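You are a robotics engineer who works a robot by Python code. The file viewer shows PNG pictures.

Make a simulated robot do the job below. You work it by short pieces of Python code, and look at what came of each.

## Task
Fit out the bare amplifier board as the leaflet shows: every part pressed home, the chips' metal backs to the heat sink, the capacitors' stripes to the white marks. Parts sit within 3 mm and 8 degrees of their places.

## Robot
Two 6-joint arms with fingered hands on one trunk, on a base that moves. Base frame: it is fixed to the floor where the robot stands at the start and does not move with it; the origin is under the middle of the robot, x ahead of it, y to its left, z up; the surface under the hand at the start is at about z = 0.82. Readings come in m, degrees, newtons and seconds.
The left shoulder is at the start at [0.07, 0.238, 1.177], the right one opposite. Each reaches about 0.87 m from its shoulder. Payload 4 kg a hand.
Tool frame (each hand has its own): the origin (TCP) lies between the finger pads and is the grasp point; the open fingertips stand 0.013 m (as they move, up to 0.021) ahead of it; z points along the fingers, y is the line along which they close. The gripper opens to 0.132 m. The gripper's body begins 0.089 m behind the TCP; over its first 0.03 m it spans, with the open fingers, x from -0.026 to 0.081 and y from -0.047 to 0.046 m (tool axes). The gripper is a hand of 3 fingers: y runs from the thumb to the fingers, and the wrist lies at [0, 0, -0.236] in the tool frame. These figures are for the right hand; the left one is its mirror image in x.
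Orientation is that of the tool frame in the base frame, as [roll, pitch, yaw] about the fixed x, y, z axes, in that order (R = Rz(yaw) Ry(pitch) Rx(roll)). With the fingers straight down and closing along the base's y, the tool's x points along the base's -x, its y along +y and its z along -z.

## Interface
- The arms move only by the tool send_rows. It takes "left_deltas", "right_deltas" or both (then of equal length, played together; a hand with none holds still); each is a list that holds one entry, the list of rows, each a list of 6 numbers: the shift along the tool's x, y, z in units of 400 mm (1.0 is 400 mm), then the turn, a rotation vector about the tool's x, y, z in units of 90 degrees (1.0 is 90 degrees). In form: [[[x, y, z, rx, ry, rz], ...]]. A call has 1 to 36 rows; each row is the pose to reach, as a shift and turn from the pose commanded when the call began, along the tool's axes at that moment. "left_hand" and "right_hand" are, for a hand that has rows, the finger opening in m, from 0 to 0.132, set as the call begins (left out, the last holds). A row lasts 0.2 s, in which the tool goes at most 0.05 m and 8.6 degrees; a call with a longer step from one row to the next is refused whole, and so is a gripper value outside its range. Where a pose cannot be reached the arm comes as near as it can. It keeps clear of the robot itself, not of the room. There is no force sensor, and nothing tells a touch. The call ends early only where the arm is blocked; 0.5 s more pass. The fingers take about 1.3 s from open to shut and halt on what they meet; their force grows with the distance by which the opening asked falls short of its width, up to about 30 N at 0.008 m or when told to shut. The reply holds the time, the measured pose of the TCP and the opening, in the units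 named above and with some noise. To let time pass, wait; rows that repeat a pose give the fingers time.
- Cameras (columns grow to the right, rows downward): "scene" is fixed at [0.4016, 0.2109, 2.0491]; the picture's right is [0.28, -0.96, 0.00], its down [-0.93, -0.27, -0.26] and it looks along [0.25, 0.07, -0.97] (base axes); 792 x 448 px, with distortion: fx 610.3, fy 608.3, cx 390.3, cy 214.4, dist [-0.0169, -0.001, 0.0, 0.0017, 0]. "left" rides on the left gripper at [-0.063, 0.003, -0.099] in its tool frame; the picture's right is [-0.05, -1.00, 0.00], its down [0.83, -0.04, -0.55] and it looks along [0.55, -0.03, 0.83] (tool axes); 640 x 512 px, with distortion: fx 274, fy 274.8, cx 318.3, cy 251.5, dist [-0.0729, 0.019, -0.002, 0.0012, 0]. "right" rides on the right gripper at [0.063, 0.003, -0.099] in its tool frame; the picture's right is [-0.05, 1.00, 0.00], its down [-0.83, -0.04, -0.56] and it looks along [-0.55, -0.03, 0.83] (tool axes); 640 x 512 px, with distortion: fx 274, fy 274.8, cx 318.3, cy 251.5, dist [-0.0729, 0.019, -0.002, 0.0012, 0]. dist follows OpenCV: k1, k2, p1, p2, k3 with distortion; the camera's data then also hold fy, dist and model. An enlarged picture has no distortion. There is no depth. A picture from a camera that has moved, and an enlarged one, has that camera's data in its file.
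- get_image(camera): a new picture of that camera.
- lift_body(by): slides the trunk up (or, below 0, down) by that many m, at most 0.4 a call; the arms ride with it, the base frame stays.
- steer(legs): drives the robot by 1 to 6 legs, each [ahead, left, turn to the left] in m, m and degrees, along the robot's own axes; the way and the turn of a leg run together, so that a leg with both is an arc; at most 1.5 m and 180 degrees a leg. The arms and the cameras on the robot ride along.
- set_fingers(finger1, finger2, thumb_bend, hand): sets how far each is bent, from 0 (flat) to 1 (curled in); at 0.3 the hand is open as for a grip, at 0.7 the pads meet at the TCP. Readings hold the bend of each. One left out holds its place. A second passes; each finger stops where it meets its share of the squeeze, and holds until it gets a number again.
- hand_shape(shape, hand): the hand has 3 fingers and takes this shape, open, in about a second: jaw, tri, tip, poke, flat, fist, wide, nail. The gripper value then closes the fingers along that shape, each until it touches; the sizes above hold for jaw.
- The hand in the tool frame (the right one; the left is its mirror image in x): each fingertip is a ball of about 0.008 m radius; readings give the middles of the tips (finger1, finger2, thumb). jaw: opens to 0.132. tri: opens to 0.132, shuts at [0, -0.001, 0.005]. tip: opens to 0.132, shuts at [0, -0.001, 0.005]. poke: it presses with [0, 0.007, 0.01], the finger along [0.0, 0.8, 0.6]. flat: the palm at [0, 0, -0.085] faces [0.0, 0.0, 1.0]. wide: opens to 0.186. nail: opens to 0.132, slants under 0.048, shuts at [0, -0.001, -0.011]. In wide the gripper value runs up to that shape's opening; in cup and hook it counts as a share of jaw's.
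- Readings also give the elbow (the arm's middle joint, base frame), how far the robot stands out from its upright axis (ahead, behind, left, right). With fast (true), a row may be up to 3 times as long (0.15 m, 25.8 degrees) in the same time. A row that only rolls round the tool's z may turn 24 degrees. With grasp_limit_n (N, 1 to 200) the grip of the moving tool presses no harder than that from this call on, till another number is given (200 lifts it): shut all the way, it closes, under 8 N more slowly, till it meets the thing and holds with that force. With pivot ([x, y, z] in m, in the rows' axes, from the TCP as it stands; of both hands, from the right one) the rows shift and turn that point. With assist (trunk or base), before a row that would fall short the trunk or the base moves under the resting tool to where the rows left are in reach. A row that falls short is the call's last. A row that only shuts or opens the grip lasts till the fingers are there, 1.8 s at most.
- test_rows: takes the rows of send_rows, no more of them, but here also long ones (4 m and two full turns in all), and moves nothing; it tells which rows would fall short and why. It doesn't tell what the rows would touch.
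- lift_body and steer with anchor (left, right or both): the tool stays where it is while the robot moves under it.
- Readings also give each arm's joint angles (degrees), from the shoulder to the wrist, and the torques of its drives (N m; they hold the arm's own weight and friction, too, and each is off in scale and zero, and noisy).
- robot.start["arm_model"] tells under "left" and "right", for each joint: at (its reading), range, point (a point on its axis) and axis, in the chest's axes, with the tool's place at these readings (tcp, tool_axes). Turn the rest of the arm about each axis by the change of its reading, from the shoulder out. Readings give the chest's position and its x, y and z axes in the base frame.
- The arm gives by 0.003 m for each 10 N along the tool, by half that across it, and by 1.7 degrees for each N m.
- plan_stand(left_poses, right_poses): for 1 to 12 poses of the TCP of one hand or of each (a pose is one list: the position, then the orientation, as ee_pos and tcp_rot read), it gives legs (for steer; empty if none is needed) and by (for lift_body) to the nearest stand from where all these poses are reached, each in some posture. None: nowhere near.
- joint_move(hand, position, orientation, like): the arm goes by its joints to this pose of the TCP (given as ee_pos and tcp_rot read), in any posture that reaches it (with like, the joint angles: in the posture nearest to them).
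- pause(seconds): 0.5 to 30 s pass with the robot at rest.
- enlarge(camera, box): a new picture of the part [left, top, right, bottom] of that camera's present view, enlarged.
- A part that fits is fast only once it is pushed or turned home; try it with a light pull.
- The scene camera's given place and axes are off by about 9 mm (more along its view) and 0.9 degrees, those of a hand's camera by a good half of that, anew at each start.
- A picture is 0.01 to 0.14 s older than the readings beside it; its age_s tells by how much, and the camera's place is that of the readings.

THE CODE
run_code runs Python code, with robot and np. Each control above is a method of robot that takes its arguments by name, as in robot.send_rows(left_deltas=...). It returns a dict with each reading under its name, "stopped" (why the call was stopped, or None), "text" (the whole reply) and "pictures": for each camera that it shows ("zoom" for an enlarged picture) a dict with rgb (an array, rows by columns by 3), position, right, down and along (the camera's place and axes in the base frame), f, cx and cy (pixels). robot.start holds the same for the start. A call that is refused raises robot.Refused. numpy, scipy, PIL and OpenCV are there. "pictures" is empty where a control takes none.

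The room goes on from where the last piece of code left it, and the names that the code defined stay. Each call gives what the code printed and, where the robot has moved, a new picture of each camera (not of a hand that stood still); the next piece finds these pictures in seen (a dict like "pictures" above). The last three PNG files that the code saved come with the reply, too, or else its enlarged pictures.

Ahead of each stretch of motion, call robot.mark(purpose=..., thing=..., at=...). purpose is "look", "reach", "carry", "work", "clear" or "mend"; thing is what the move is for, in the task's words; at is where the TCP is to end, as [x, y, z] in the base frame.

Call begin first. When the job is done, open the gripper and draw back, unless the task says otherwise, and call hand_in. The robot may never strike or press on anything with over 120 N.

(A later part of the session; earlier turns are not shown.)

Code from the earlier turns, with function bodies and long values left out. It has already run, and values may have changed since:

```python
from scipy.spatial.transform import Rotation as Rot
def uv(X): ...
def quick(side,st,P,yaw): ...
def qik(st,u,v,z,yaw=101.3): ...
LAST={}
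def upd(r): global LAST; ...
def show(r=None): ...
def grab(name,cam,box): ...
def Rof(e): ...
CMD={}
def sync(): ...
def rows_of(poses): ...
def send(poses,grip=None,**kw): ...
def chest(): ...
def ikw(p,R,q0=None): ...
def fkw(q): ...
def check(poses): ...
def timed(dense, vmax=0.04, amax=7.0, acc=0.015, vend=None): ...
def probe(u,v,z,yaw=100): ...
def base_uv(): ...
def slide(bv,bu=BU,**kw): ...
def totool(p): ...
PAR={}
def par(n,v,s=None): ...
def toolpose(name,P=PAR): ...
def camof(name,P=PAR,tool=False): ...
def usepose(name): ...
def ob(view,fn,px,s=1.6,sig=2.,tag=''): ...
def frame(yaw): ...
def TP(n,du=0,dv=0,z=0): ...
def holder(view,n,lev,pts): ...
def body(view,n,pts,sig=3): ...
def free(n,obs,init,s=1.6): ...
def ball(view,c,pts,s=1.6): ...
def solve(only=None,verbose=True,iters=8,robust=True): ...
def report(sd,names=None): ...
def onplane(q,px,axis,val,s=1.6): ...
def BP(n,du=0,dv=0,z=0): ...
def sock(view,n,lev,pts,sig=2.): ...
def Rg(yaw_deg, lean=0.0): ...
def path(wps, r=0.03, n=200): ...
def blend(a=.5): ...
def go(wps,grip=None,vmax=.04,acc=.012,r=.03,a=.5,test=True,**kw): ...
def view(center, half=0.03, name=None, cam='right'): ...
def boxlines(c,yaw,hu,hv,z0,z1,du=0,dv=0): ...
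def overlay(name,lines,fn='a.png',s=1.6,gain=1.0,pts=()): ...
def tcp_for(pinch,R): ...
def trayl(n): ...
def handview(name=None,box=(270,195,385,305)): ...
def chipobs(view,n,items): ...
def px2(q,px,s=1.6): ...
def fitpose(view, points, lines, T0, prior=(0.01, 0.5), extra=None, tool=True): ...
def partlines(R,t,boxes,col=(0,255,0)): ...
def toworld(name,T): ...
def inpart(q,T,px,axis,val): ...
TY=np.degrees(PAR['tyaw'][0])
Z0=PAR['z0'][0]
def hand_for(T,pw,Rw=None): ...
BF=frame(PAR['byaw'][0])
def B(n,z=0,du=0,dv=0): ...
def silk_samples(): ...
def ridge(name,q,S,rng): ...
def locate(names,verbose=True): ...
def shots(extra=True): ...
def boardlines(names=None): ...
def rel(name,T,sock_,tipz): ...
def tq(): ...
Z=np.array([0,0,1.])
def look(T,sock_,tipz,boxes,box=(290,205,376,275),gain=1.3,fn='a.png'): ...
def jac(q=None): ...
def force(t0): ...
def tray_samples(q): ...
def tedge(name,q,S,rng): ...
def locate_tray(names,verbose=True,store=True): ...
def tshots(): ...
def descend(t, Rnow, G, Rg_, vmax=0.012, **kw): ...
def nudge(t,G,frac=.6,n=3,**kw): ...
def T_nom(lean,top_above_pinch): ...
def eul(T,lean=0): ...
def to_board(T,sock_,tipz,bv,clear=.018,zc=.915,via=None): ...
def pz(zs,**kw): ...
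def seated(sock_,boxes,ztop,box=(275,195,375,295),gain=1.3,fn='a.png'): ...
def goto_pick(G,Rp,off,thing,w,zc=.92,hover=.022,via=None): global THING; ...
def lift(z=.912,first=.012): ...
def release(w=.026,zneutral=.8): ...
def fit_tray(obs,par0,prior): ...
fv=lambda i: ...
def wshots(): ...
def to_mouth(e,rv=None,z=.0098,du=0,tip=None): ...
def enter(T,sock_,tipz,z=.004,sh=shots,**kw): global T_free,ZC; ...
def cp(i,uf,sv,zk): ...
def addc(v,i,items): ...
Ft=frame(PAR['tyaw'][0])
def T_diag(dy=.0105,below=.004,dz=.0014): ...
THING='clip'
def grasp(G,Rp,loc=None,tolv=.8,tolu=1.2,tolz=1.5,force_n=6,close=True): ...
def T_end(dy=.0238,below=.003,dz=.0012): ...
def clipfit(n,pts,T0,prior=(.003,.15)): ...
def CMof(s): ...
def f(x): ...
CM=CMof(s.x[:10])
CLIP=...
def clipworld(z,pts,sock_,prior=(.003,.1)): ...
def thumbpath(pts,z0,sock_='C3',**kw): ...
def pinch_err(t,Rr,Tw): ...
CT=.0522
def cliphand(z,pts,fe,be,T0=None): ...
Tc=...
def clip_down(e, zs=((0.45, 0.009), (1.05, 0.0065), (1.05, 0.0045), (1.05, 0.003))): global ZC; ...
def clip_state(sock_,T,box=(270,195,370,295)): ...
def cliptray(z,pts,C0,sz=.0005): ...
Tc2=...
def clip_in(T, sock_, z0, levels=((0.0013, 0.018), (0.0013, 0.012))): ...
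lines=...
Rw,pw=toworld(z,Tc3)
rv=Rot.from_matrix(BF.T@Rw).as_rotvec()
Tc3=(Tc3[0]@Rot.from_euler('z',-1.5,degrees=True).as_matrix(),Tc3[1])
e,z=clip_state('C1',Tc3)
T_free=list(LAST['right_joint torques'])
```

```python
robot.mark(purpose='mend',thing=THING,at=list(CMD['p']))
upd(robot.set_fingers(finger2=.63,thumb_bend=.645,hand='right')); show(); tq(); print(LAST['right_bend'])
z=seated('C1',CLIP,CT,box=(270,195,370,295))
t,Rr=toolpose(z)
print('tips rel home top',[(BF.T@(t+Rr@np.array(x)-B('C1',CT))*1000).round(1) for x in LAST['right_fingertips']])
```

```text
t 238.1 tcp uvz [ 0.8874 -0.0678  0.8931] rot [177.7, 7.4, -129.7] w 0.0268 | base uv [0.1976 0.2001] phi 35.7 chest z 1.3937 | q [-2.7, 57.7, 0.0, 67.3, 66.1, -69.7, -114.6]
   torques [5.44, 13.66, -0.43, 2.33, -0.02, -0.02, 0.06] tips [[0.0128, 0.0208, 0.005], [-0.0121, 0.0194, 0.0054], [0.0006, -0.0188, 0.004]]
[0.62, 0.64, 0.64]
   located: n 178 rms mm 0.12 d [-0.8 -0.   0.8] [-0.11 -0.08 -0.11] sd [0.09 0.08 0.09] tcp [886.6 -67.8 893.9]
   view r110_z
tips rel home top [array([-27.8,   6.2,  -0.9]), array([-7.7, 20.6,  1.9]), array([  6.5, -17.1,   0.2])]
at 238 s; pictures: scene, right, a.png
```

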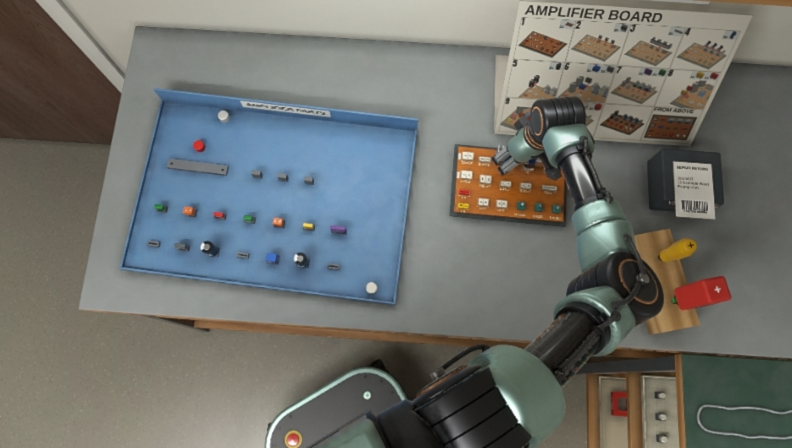

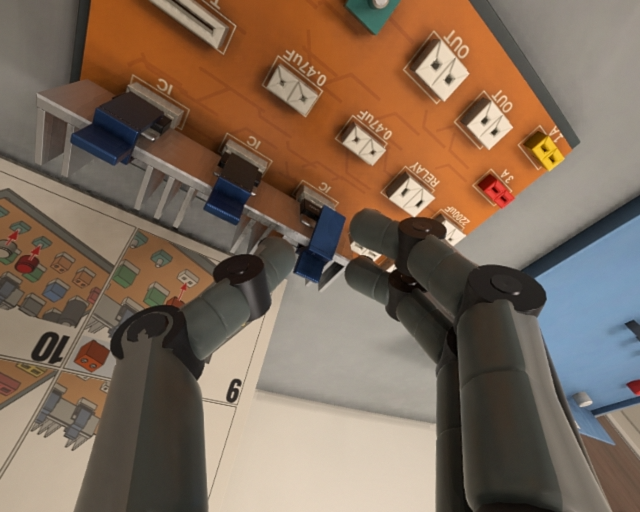

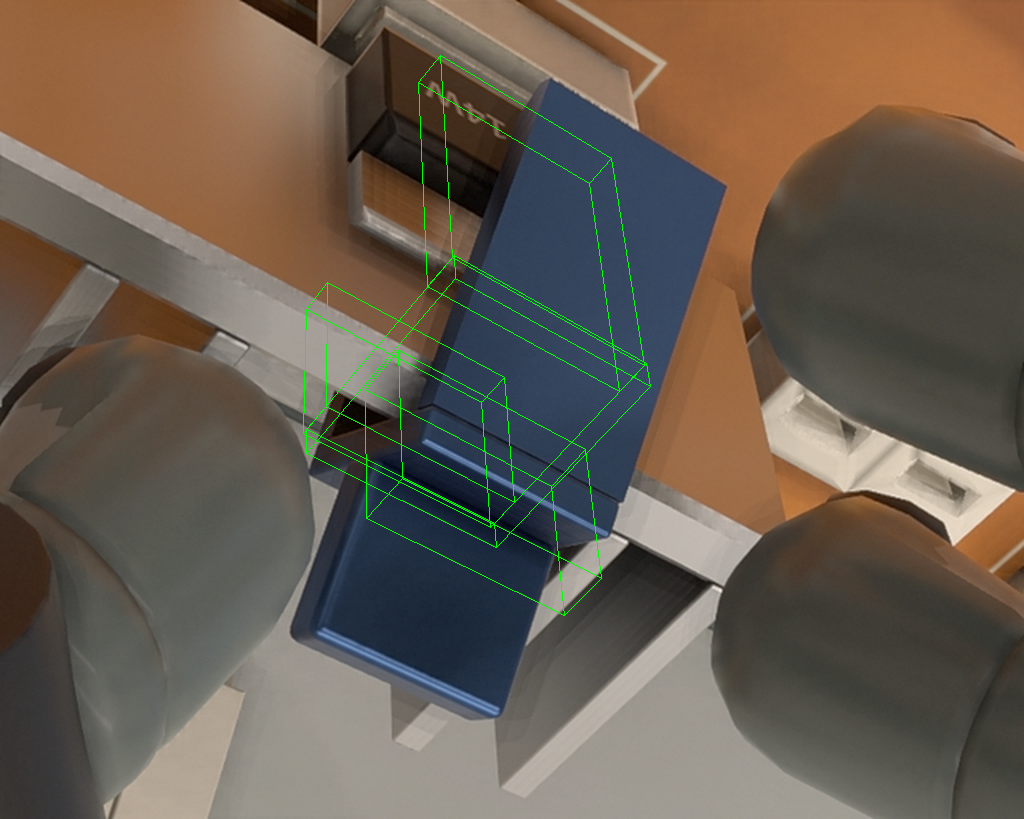

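```python
Tw=clipworld(z,{'t--':(315,630),'t-+':(502,716),'t+-':(290,637),'p--':(420,440),'p-+':(611,536),'l-':(430,405),'l+':(623,502),'f-':(551,79),'f+':(727,186)},'C1',prior=(.01,.6))
top=BF.T@(Tw[1]-B('C1',CT))*1000
def thumbpath(pts,z0,sock_,Rn=None,**kw):
    t,Rr=toolpose(z0); tip=np.array(LAST['right_fingertips'][2]); p=CMD['p'].copy(); R=CMD['R']; Rn=Rr if Rn is None else Rn
    wps=[(p+(B(sock_,CT)+BF@(np.array(x)/1000)-Rn@tip-t),Rn@Rr.T@R) for x in pts]
    robot.mark(purpose=kw.pop('purpose','mend'),thing=THING,at=list(wps[-1][0])); go(wps,test=False,a=0,**kw)
Rcan=BF@Tc[0].T
if abs(top[0]-13.3)<3:
    thumbpath([(26,-16,1),(25.5,top[1]+1.5,-1.2),(17,top[1]+1.5,-.8),(10.3,top[1]+1.,1)],z,'C1',Rcan,vmax=.012,acc=.003,r=.006)
    z=seated('C1',CLIP,CT,box=(235,165,355,285))
    t,Rr=toolpose(z)
    print('tips rel home top',[(BF.T@(t+Rr@np.array(x)-B('C1',CT))*1000).round(1) for x in LAST['right_fingertips']]); tq()
```

```text
res [-0.5 -1.1  1.1 -0.3 -0.3 -2.5 -0.8  0.7  1.2  2.5  0.8 -0.2  1.   1.6 -2.  -0.6 -0.5  0.   1.2  0.6 -0.3 -0.2  1.   0. ]
t mm [899.4 116.3 886.2] sd [0.2 0.3 0.4] rot sd [0.4 0.5 0.6]
top rel seat [13.   3.1 -2.7] rot [ 0.7 36.3  1.1]
t 240.4 tcp uvz [ 0.8923 -0.0434  0.8943] rot [178.9, 4.0, -140.8] w 0.0269 | base uv [0.1976 0.2001] phi 35.7 chest z 1.3937 | q [3.5, 52.6, 0.0, 67.9, 55.4, -76.2, -100.1]
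   err uvz mm [1.7 3.8 1. ] rot [-0.26  0.17  0.12]
   located: n 196 rms mm 0.12 d [-0.5 -0.1 -1. ] [-0.05 -0.29 -0.09] sd [0.1  0.07 0.09] tcp [891.8 -43.5 893.3]
   view r111_z
tips rel home top [array([-20.7,  34.5,  -1.3]), array([ 2. , 44.8,  0.2]), array([8.5, 5.1, 0. ])]
   torques [6.74, 12.07, -0.26, 2.7, 0.02, -0.14, 0.01] tips [[0.0128, 0.0208, 0.005], [-0.0121, 0.0194, 0.0054], [0.0006, -0.0188, 0.004]]
at 240 s; pictures: scene, right, a.png
```

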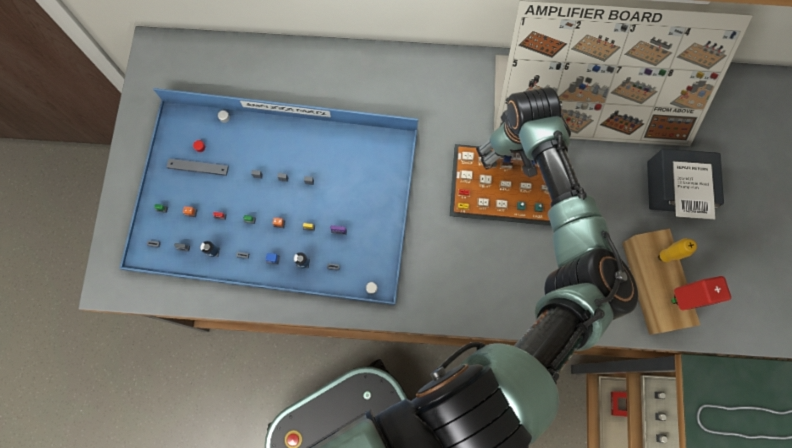

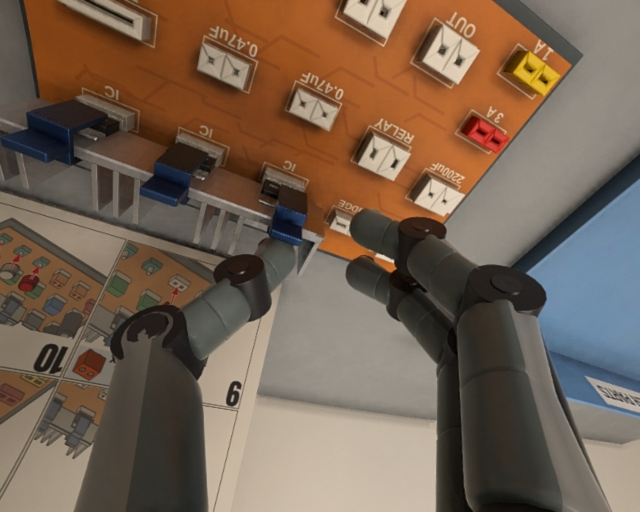

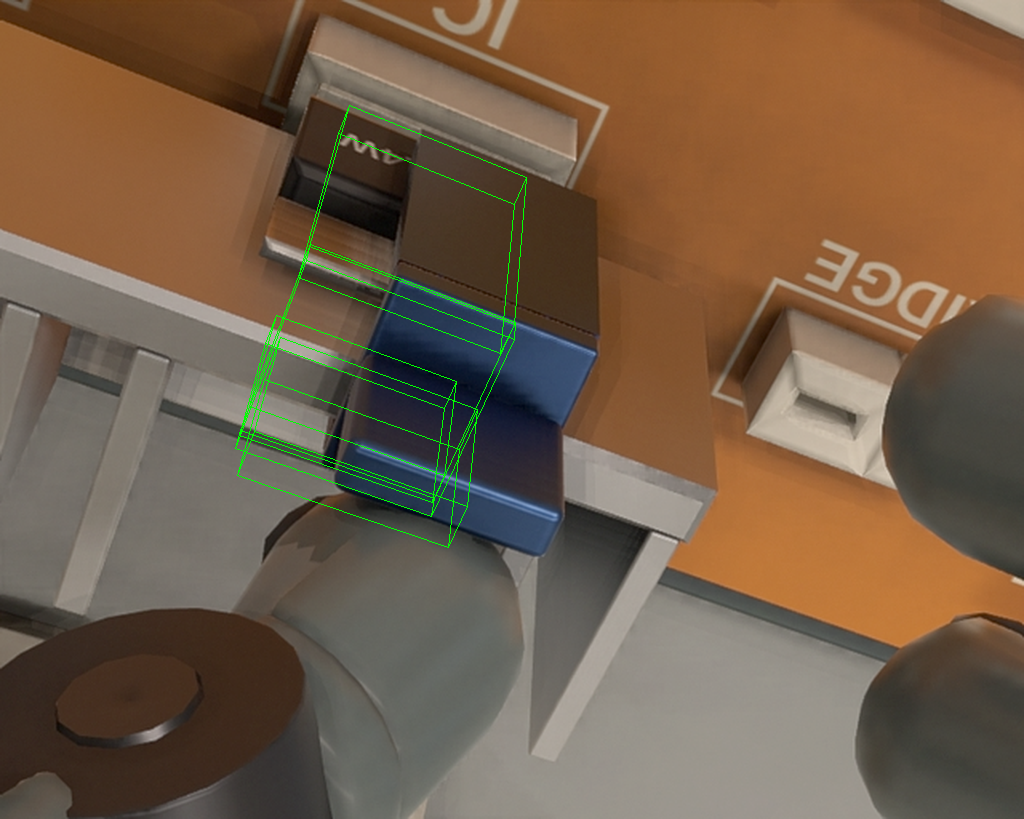

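```python
Tw=clipworld(z,{'t--':(354,444),'t-+':(564,516),'t+-':(333,482),'t++':(542,558),'p--':(395,279),'p-+':(597,353),'f-':(420,129),'f+':(598,200)},'C1',prior=(.006,.1))
top=BF.T@(Tw[1]-B('C1',CT))*1000
# open thumb relative to the tab when the pinch is centred
tip=np.array(LAST['right_fingertips'][2]); off=Tc[0].T@(tip-Tc[1])*1000+[.9,0,0]; print(off)
thumbpath([(12.5,top[1]-8,0),(10.5,top[1]-18,-1),(-.4+off[0],top[1]+off[1],0+off[2])],z,'C1',Rcan,vmax=.009,acc=.003,r=.005)
z=seated('C1',CLIP,CT,box=(270,195,370,295))
t,Rr=toolpose(z)
def pinch_err(t,Rr,Tw):
    a=Tw[0].T@(t+Rr@np.array([0,-.0128,.0042])-Tw[1])*1000; b=Tw[0].T@(t+Rr@np.array([-.012,.0108,.0054])-Tw[1])*1000
    print('   tips would meet at (clip frame) thumb',a.round(1),'finger2',b.round(1)); return a,b
pinch_err(t,Rr,Tw); tq()
```

```text
res [-0.5 -0.8 -1.3 -0.7  0.8  2.9 -0.9 -0.2  0.7 -1.4  1.7 -0.2  0.7  0.5 -1.2 -0.2 -0.5  0.8  0.   0.1 -0.3  0.1]
t mm [884.6 115.8 889.1] sd [0.4 0.2 0.6] rot sd [0.3 0.3 0.5]
top rel seat [-1.7  5.5  0.1] rot [-0.1 -1.9  0.4]
[  2.5505 -18.668   -2.045 ]
t 242.0 tcp uvz [ 0.8856 -0.0631  0.891 ] rot [178.4, 4.2, -141.0] w 0.027 | base uv [0.1976 0.2001] phi 35.7 chest z 1.3937 | q [0.1, 55.3, 0.0, 67.7, 59.7, -73.7, -101.3]
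   err uvz mm [ 1.3  2.4 -0.3] rot [ 0.16  0.13 -0.02]
   located: n 216 rms mm 0.13 d [-0.1  0.7  0.5] [-0.1  -0.31  0.03] sd [0.09 0.07 0.08] tcp [885.5 -62.4 891.5]
   view r112_z
   tips would meet at (clip frame) thumb [  1.4 -13.7  -2.1] finger2 [ 1.3 12.8 -1.8]
   torques [5.57, 13.52, -0.3, 3.05, 0.03, 0.01, 0.08] tips [[0.0128, 0.0208, 0.005], [-0.0121, 0.0194, 0.0054], [0.0006, -0.0188, 0.004]]
at 242 s; pictures: scene, right, a.png
```

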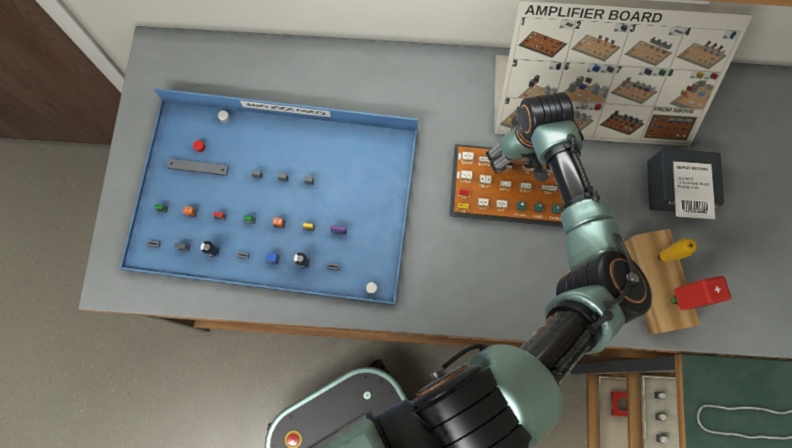

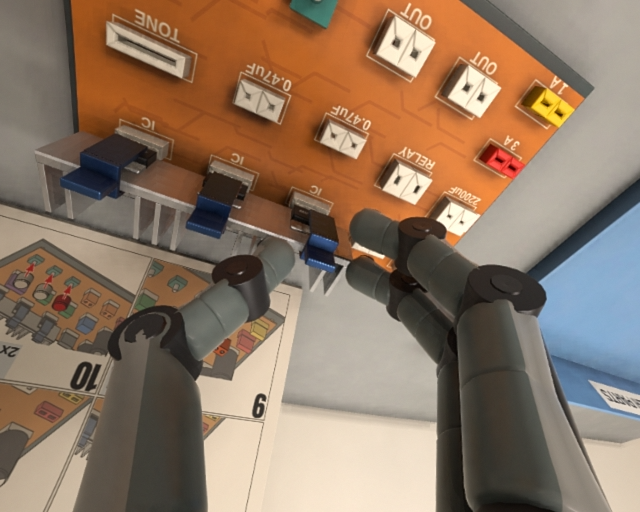

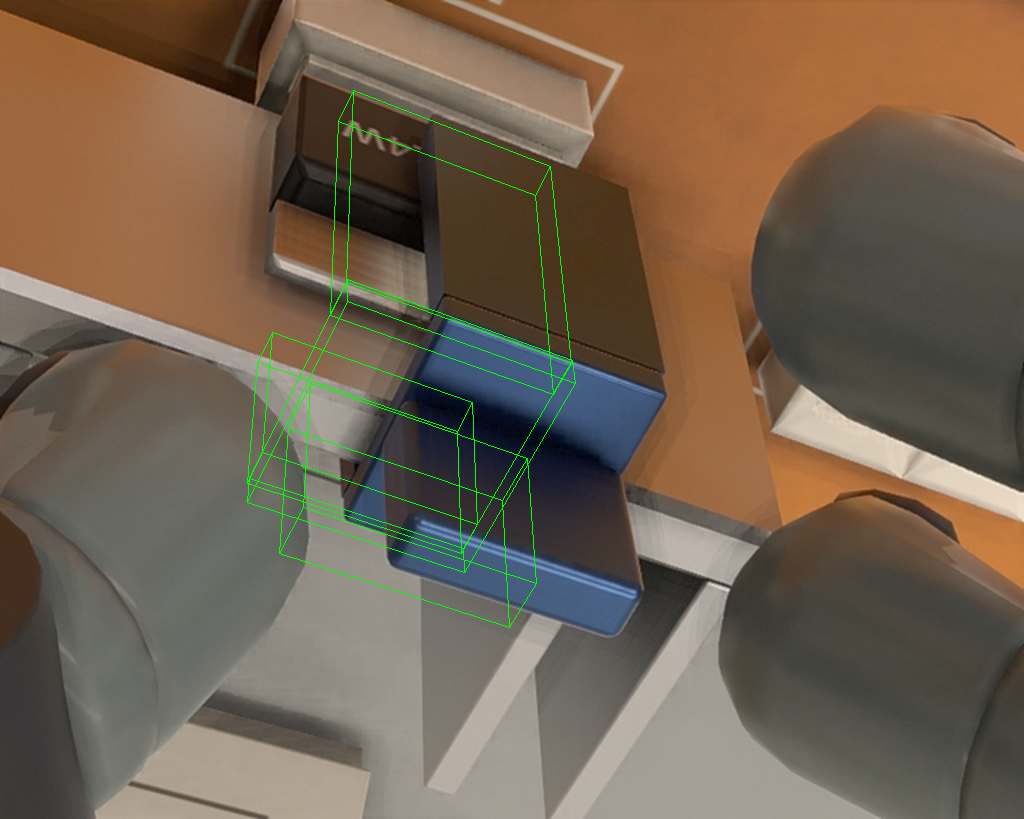

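```python
def clipworld(z,pts,sock_,prior=(.003,.1),sz=None):
    ex=None if sz is None else (lambda R,t:[(t[2]-B(sock_,CT)[2])/sz])
    T=fitpose(z,[(CM[k],px) for k,px in pts.items()],[],(BF,B(sock_,CT)),prior=prior,tool=False,extra=ex)
    print('top rel seat',(BF.T@(T[1]-B(sock_,CT))*1000).round(1),'rot',np.degrees(Rot.from_matrix(BF.T@T[0]).as_rotvec()).round(1)); return T
Tw=clipworld(z,{'t--':(412,517),'t-+':(644,594),'t+-':(386,562),'t++':(616,638),'p--':(444,317),'p-+':(666,395),'f-':(432,115),'f+':(628,189),'p+-':(344,516)},'C1',prior=(.006,.1),sz=.0004)
a_,b_=pinch_err(t,Rr,Tw); m=(a_+b_)/2
d=BF@np.array([.15-m[0],-m[1]*.5,(-2.6-m[2])*.7])/1000; p=CMD['p'].copy(); R=CMD['R']; send([(p+d*.5,R),(p+d,R)])
z=seated('C1',CLIP,CT,box=(270,195,370,295)); t,Rr=toolpose(z); pinch_err(t,Rr,Tw)
overlay(z,partlines(*toworld(z,Tc2),CLIP),'a.png',gain=1.5)
```

```text
res [ 0.3 -0.  -1.8 -1.7  0.5  1.5 -1.9 -0.9  1.2 -0.3  2.3  0.1  0.3 -0.1 -0.5 -0.4 -0.4  1.8 -0.5  0.8  0.   0.1 -0.3  0.1  0.5]
t mm [884.5 115.7 889.1] sd [0.2 0.2 0.3] rot sd [0.2 0.2 0.4]
top rel seat [-1.8  5.4  0.2] rot [-0.  -1.9  0.4]
   tips would meet at (clip frame) thumb [  1.5 -13.6  -2.2] finger2 [ 1.4 12.9 -1.8]
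t 242.8 tcp uvz [ 0.8842 -0.0629  0.8906] rot [178.4, 4.2, -141.0] w 0.027 | base uv [0.1976 0.2001] phi 35.7 chest z 1.3937 | q [-0.5, 55.5, 0.0, 68.2, 60.0, -73.5, -100.9]
   err uvz mm [ 1.2  2.4 -0.2] rot [ 0.16  0.13 -0.02]
   located: n 215 rms mm 0.12 d [-0.5  0.4  0.7] [-0.1  -0.28 -0.02] sd [0.09 0.07 0.07] tcp [883.7 -62.5 891.3]
   view r113_z
   tips would meet at (clip frame) thumb [ -0.3 -13.7  -2.3] finger2 [-0.4 12.8 -2. ]
at 243 s; pictures: scene, a.png
```

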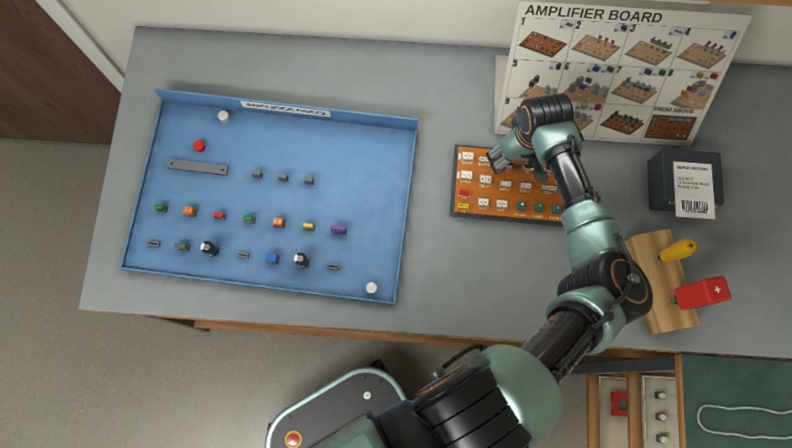

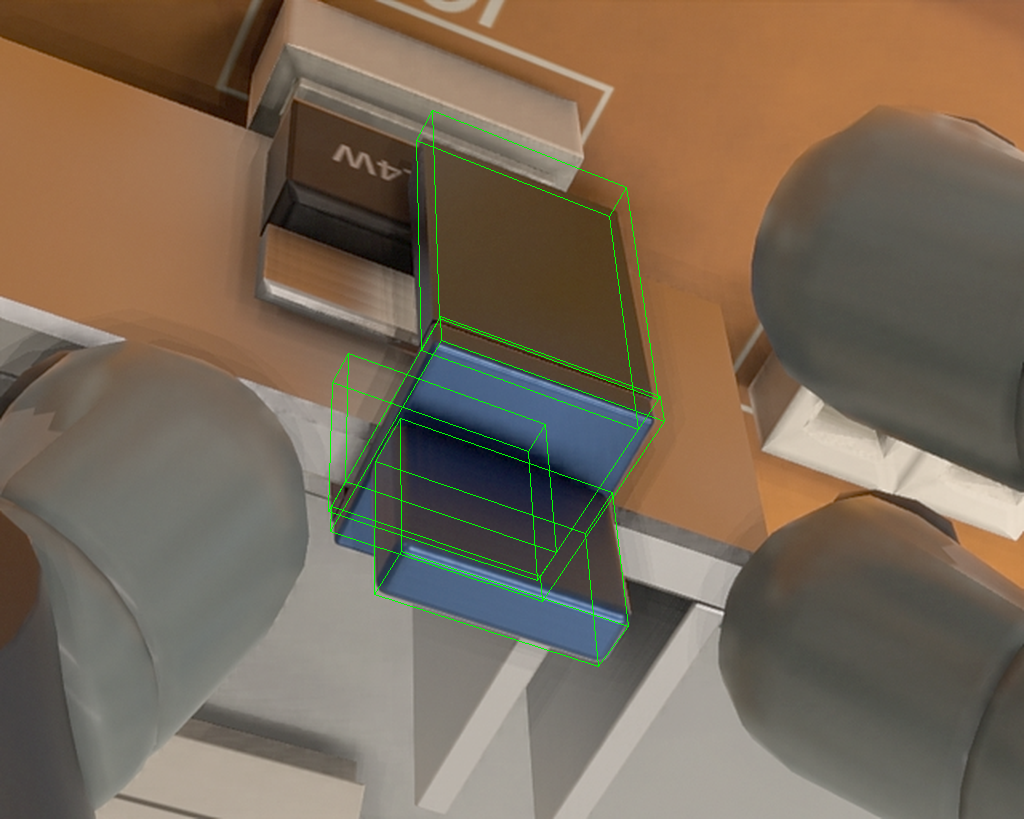

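```python
upd(robot.set_fingers(finger2=.697,thumb_bend=.688,hand='right')); show(); tq()
p=CMD['p'].copy(); R=CMD['R']; robot.mark(purpose='mend',thing=THING,at=list(p+BF@np.array([.001,-.0054,.005])))
go([(p+BF@np.array([.0004,-.0005,.004]),R),(p+BF@np.array([.0012,-.0054,.005]),R)],vmax=.005,acc=.002,a=0,r=.003,test=False)
e,z=clip_state('C1',Tc2)
```

```text
t 244.1 tcp uvz [ 0.8845 -0.0626  0.8907] rot [178.4, 4.2, -141.0] w 0.0218 | base uv [0.1976 0.2001] phi 35.7 chest z 1.3937 | q [-0.4, 55.4, 0.0, 68.1, 60.0, -73.5, -101.0]
   torques [6.0, 12.5, -0.37, 2.64, -0.06, -0.01, 0.07] tips [[0.0128, 0.0208, 0.005], [-0.0119, 0.0105, 0.006], [-0.0002, -0.0142, 0.0051]]
t 245.2 tcp uvz [ 0.8849 -0.0694  0.8948] rot [178.4, 4.2, -141.0] w 0.0208 | base uv [0.1976 0.2001] phi 35.7 chest z 1.3937 | q [-0.6, 56.4, 0.0, 67.7, 61.1, -73.4, -101.6]
   err uvz mm [ 0.7  1.2 -1. ] rot [ 0.16  0.13 -0.02]
   located: n 216 rms mm 0.12 d [0.7 0.8 0.6] [-0.05 -0.37  0.03] sd [0.1  0.08 0.08] tcp [885.6 -68.6 895.4]
   top rel home (by the hand) [-0.2 -0.9  5.3] [-1.1  1.7 -1.2]
   torques [5.46, 13.72, -0.32, 2.55, 0.01, 0.04, 0.03] tips [[0.0128, 0.0208, 0.005], [-0.0123, 0.011, 0.0057], [-0.0001, -0.013, 0.0051]]
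at 245 s; pictures: scene, right, a.png
```

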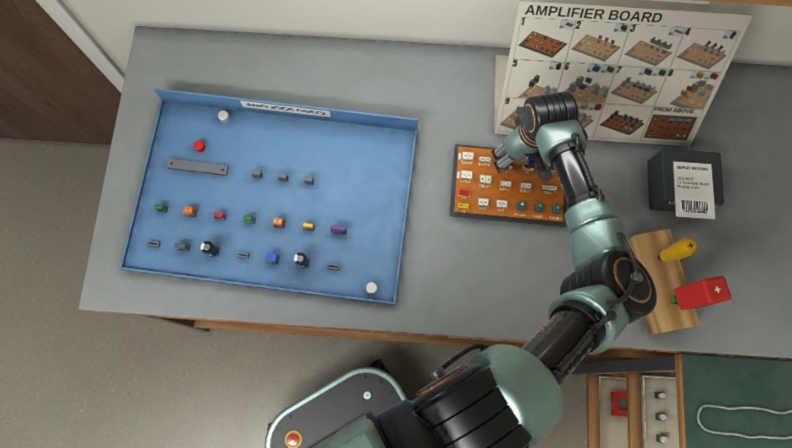

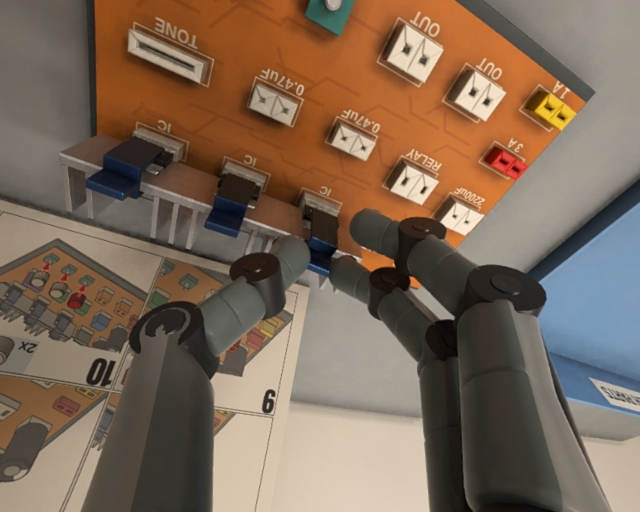

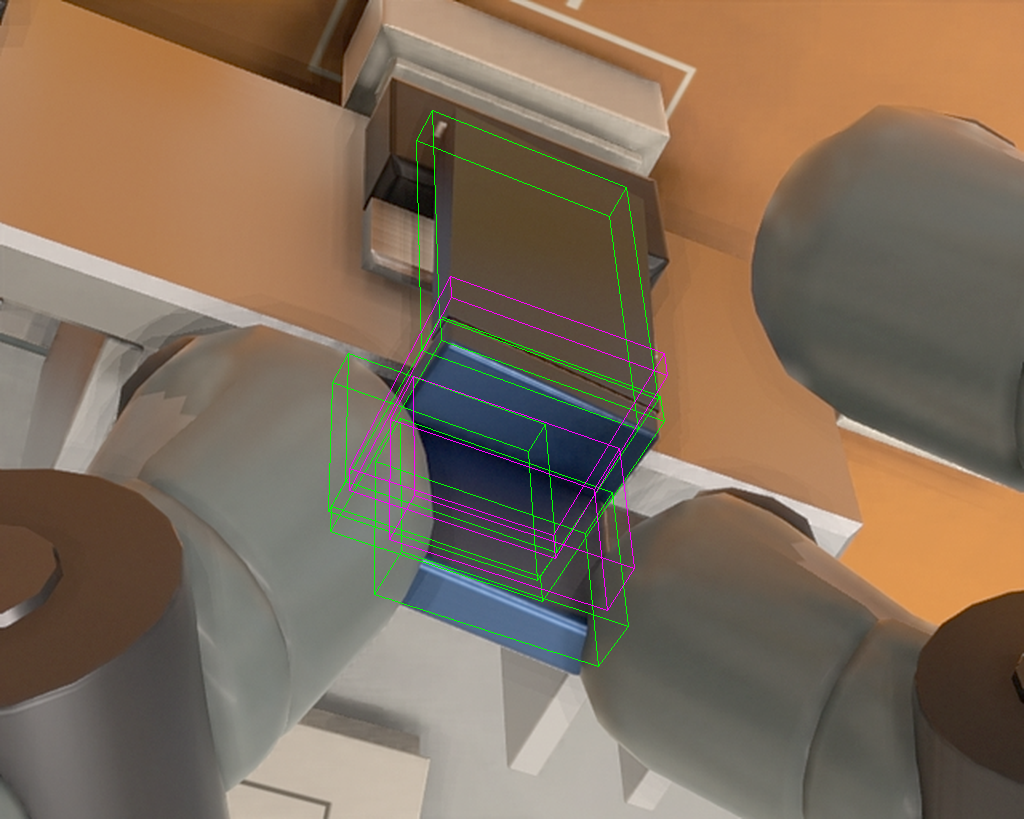

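```python
Tc4=cliphand(z,{'p--':(449,344),'p-+':(659,435),'f-':(456,122),'f+':(640,205),'l-':(449,320)},[(422,563),(587,628)],[(404,604),(580,675)],T0=Tc2)
Rw,pw=toworld(z,Tc4); e=BF.T@(pw-B('C1',CT)); rv=Rot.from_matrix(BF.T@Rw).as_rotvec(); print((e*1000).round(1),np.degrees(rv).round(1))
overlay(z,partlines(Rw,pw,CLIP),'a.png',gain=1.5)
```

```text
res [-1.2  0.5  1.5  1.8 -0.9 -1.5  0.7  0.8 -0.7  0.   1.7  1.1 -0.8  0.  -0.2 -0.2  0.3 -0.3 -0.   0.3 -1.5 -0.1]
t mm [-7.3 -1.4  2.8] sd [0.4 0.1 0.5] rot sd [0.3 0.3 0.5]
tips in clip [array([-28.4,   8.6,  -4.8]), array([-2. , 13.3, -2.6]), array([  0.2, -13.5,  -2.8])] turn [ 0.6  6.1 -4.6]
[ 1.1 -1.1  4.2] [ 1.4  2.7 -3.7]
at 245 s; pictures: a.png
```

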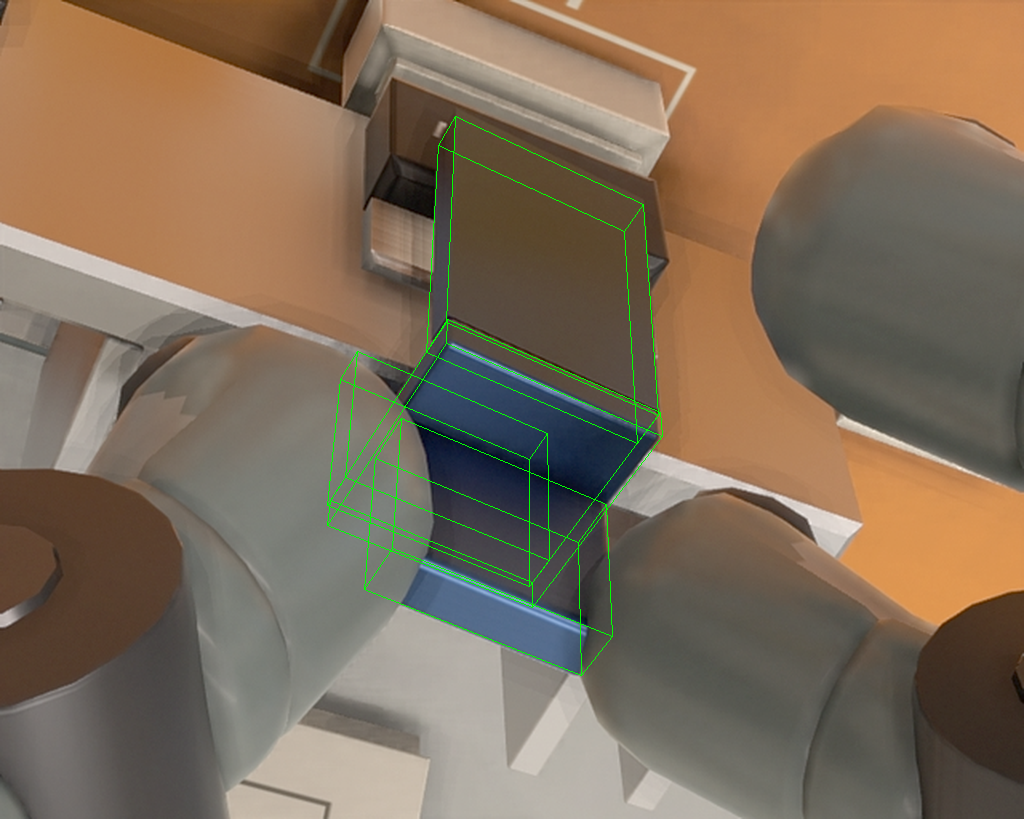

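```python
t,Rr=toolpose(z); p=CMD['p'].copy(); R=CMD['R']
dR=Rot.from_rotvec(-BF@(rv*[.7,.3,.7])).as_matrix(); Rn=dR@R
piv=pw-t; dp=BF@np.array([-e[0]*.9,-e[1]*.85,0])+piv-dR@piv
ZC=p[2]-e[2]+(piv-dR@piv)[2]; base=(p+dp)*[1,1,0]
robot.mark(purpose='work',thing=THING,at=list(base+Z*(ZC-.003)))
Rm=Rot.from_rotvec(-BF@(rv*[.7,.3,.7])*.6).as_matrix()@R
send([((p+dp*.6)*[1,1,0]+Z*(ZC+.0033),Rm)]+[(base+Z*(ZC+h/1000),Rn) for h in (2.3,1.1,0,-1.2,-2.4,-3.6,-3.6)]); force(T_free)
e,z=clip_state('C1',Tc4)
```

```text
t 247.1 tcp uvz [ 0.8844 -0.0692  0.8904] rot [179.9, 4.6, -138.2] w 0.0205 | base uv [0.1976 0.2001] phi 35.7 chest z 1.3941 | q [-1.2, 55.7, 0.0, 68.5, 59.1, -72.5, -103.0]
   err uvz mm [1.1 0.8 2.4] rot [ 0.06 -0.13  0.11]
   hand pushes with uvz N [ 1.1  0.1 -3.7]
   located: n 203 rms mm 0.12 d [0.2 1.3 0.1] [-0.15 -0.4  -0.08] sd [0.09 0.08 0.08] tcp [884.6 -67.9 890.5]
   top rel home (by the hand) [-0.  -0.1 -0.6] [ 0.2  1.6 -1.1]
   torques [5.17, 11.81, -0.36, 2.11, -0.2, 0.1, 0.07] tips [[0.0128, 0.0208, 0.005], [-0.0123, 0.011, 0.0057], [0.0005, -0.0115, 0.0055]]
at 247 s; pictures: scene, right, a.png
```

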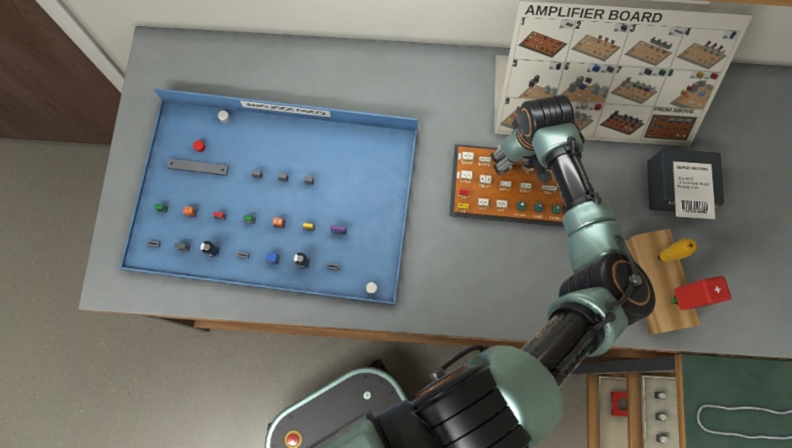

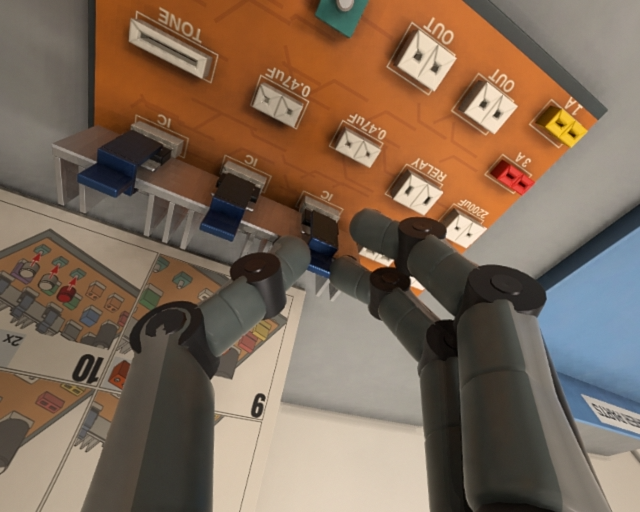

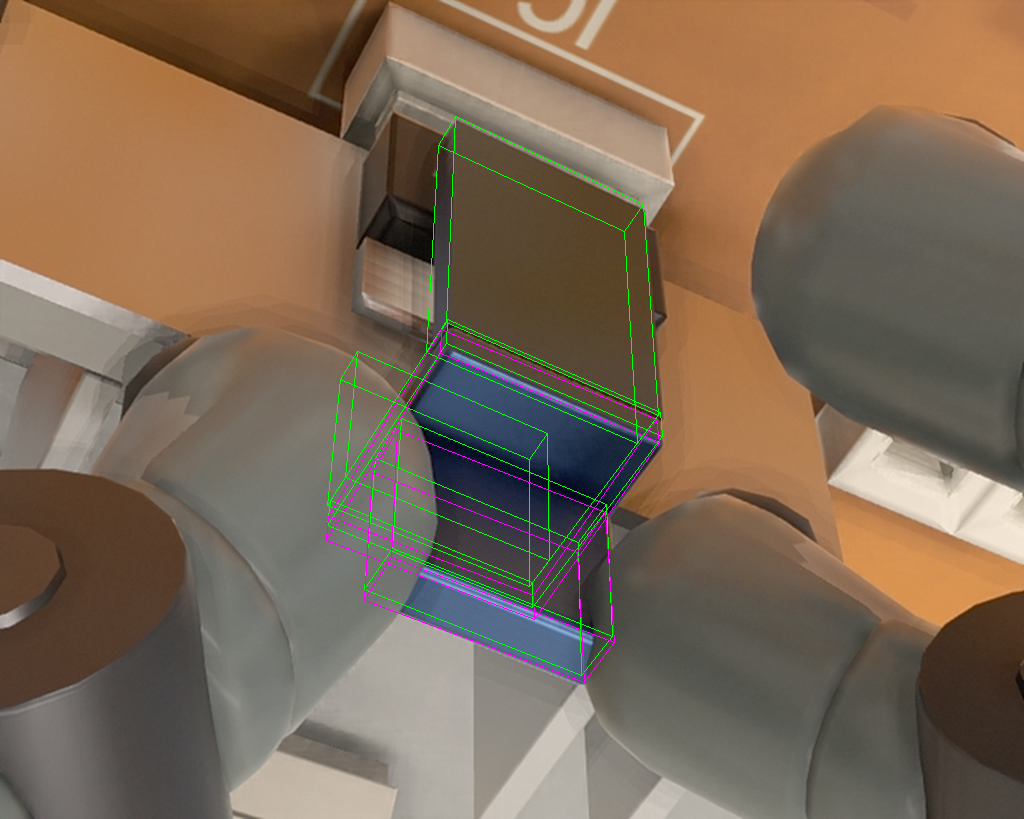

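```python
pz([-4.6,-4.6,-2.5,-.5,1,2,2.6])
e,z=clip_state('C1',Tc4)
```

```text
t 248.7 tcp uvz [ 0.8861 -0.0687  0.8935] rot [179.8, 4.5, -138.2] w 0.0207 | base uv [0.1976 0.2001] phi 35.7 chest z 1.3934 | q [-1.5, 56.3, 0.0, 69.2, 59.6, -72.9, -102.5]
   err uvz mm [ 2.8  1.4 -0.7] rot [0.09 0.01 0.12]
   hand pushes with uvz N [1.5 0.5 4.6]
   located: n 209 rms mm 0.12 d [-1.2  0.8 -0.3] [-0.17 -0.3  -0.15] sd [0.09 0.08 0.08] tcp [884.9 -67.9 893.2]
   top rel home (by the hand) [ 0.4 -0.   2. ] [ 0.2  1.8 -1.2]
   torques [8.26, 14.97, -0.18, 3.54, -0.1, 0.35, 0.03] tips [[0.0128, 0.0208, 0.005], [-0.0113, 0.0119, 0.0057], [0.0, -0.0129, 0.0047]]
at 249 s; pictures: scene, a.png
```

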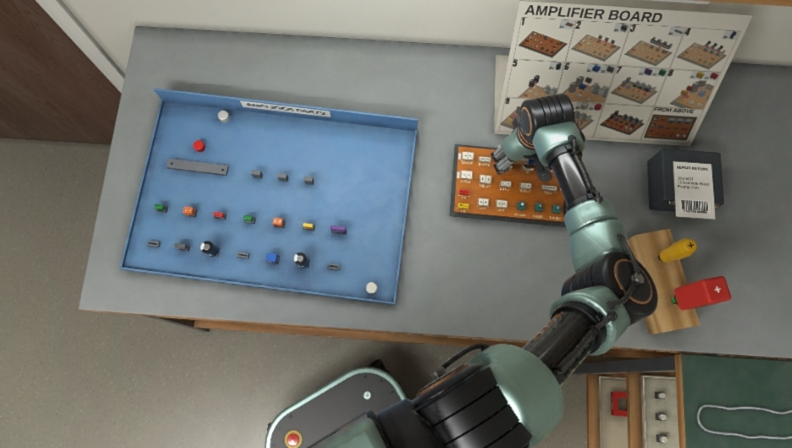

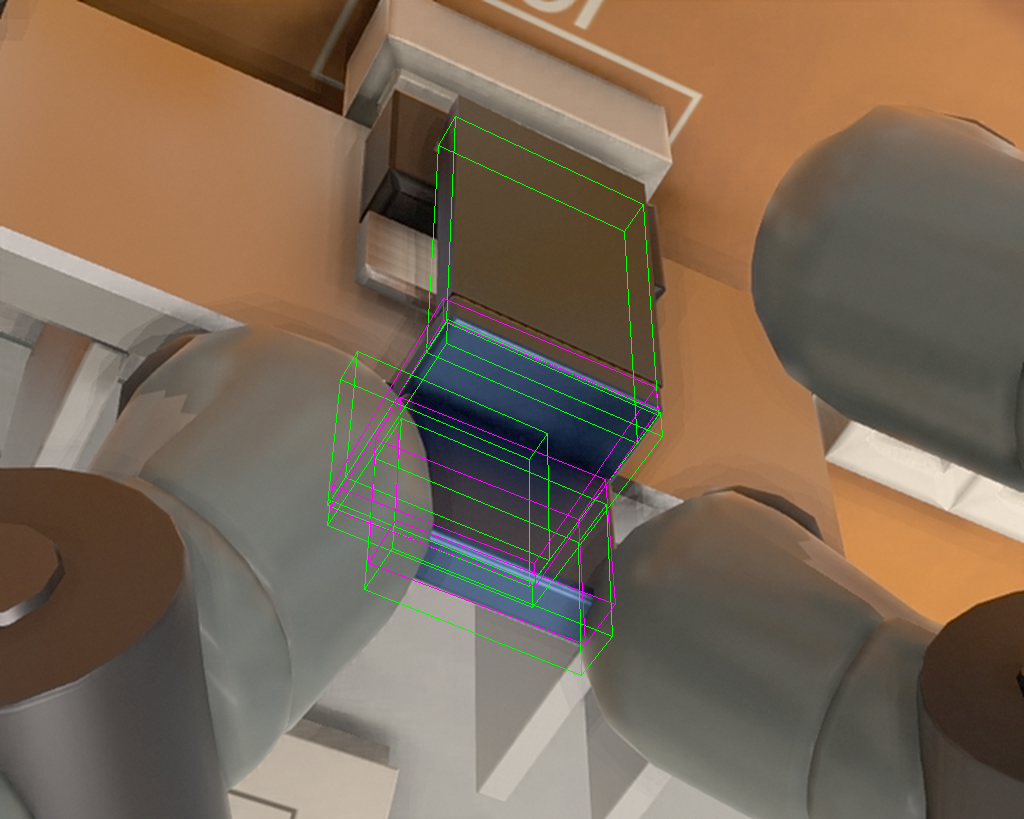

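```python
print(LAST["right joints allow a turn about the tool's z of"], robot.start['arm_model']['right']['joints'][-1] if 'joints' in robot.start['arm_model']['right'] else list(robot.start['arm_model']['right'].keys()))
print({k:PAR[k] for k in PAR if 'cap' in k})
release(w=.030,zneutral=1.4)
z=seated('C1',CLIP,CT,box=(270,195,370,295),fn='b.png')
def mkT(Rp,F,pin,above): return Rp.T@F,np.array(pin)+Rp.T@(Z*above)
def ttop(n,h): return np.r_[PAR['c_'+n][:2],Z0+h]
Rp=Rg(TY+90,2.6); Tcap=mkT(Rp,Ft,[0,.0017,.005],.0075)
G,Rp=hand_for(Tcap,ttop('capB',.0472),Ft); print(uv(G))
goto_pick(G,Rp,.05,'capacitor',.030,zc=.925,hover=.026)
t,Rr=locate_tray(tshots())
def cyl(R,t,r,z0,z1,col=(0,255,0),n=36):
    L=[]
    for zz in (z0,z1):
        P=[R@np.array([r*np.cos(a),r*np.sin(a),zz])+t for a in np.linspace(0,2*np.pi,n+1)]; L+=[(P[i],P[i+1],col) for i in range(n)]
    return L
z=view(ttop('capB',.028),.036); overlay(z,cyl(Ft,ttop('capB',.0472),.012,-.039,0)+trayl('capB'),'a.png',gain=1.6)
```

```text
[270.0, -70.0] ['at', 'range', 'point', 'axis', 'slides', 'tcp', 'tool_axes']
{'c_capA': array([0.5354, 0.6357]), 'c_capB': array([0.5666, 0.4522]), 'h_cap': array([0.0091, 0.0119]), 'b_cap': array([0.004, 0.01 , 0.047])}
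t 249.8 tcp uvz [ 0.8862 -0.0683  0.8941] rot [179.8, 4.6, -138.2] w 0.0305 | base uv [0.1976 0.2001] phi 35.7 chest z 1.3935 | q [-1.4, 56.3, 0.0, 69.2, 59.5, -72.9, -102.6]
   err uvz mm [2.9 1.8 1.1] rot [ 0.14 -0.08  0.12]
   located: n 207 rms mm 0.13 d [-0.3  1.1  0.3] [-0.34 -0.17 -0.14] sd [0.08 0.08 0.08] tcp [885.9 -67.2 894.4]
   view r117_z
[0.6441 0.3305 0.8692]
t 253.9 tcp uvz [0.646  0.251  0.9242] rot [177.4, 0.1, -170.0] w 0.0287 | base uv [0.1976 0.2001] phi 35.7 chest z 1.3937 | q [-3.9, -1.4, 0.0, 115.8, 0.7, -110.2, -52.7]
   err uvz mm [ 1.9  0.9 -0.8] rot [-0.   -0.1   0.08]
t 255.6 tcp uvz [0.6454 0.3329 0.9252] rot [177.4, 0.1, -170.0] w 0.0287 | base uv [0.1979 0.2844] phi 35.8 chest z 1.3938 | q [-4.0, -1.3, 0.0, 115.9, 0.8, -110.2, -52.7]
t 256.8 tcp uvz [0.6439 0.3296 0.8947] rot [177.4, 0.0, -170.0] w 0.0287 | base uv [0.1979 0.284 ] phi 35.7 chest z 1.3935 | q [-5.6, -1.0, 0.0, 111.8, 1.1, -104.6, -52.7]
   err uvz mm [-0.3 -0.9 -0.5] rot [-0.    0.    0.08]
   tray: n 65 rms mm 0.14 d [ 0.5  0.4 -0.5] [-0.11  0.01 -0.08] sd [0.16 0.15 0.18] tcp [644.3 330.  894.2]
at 257 s; pictures: scene, right, left, b.png, a.png
```

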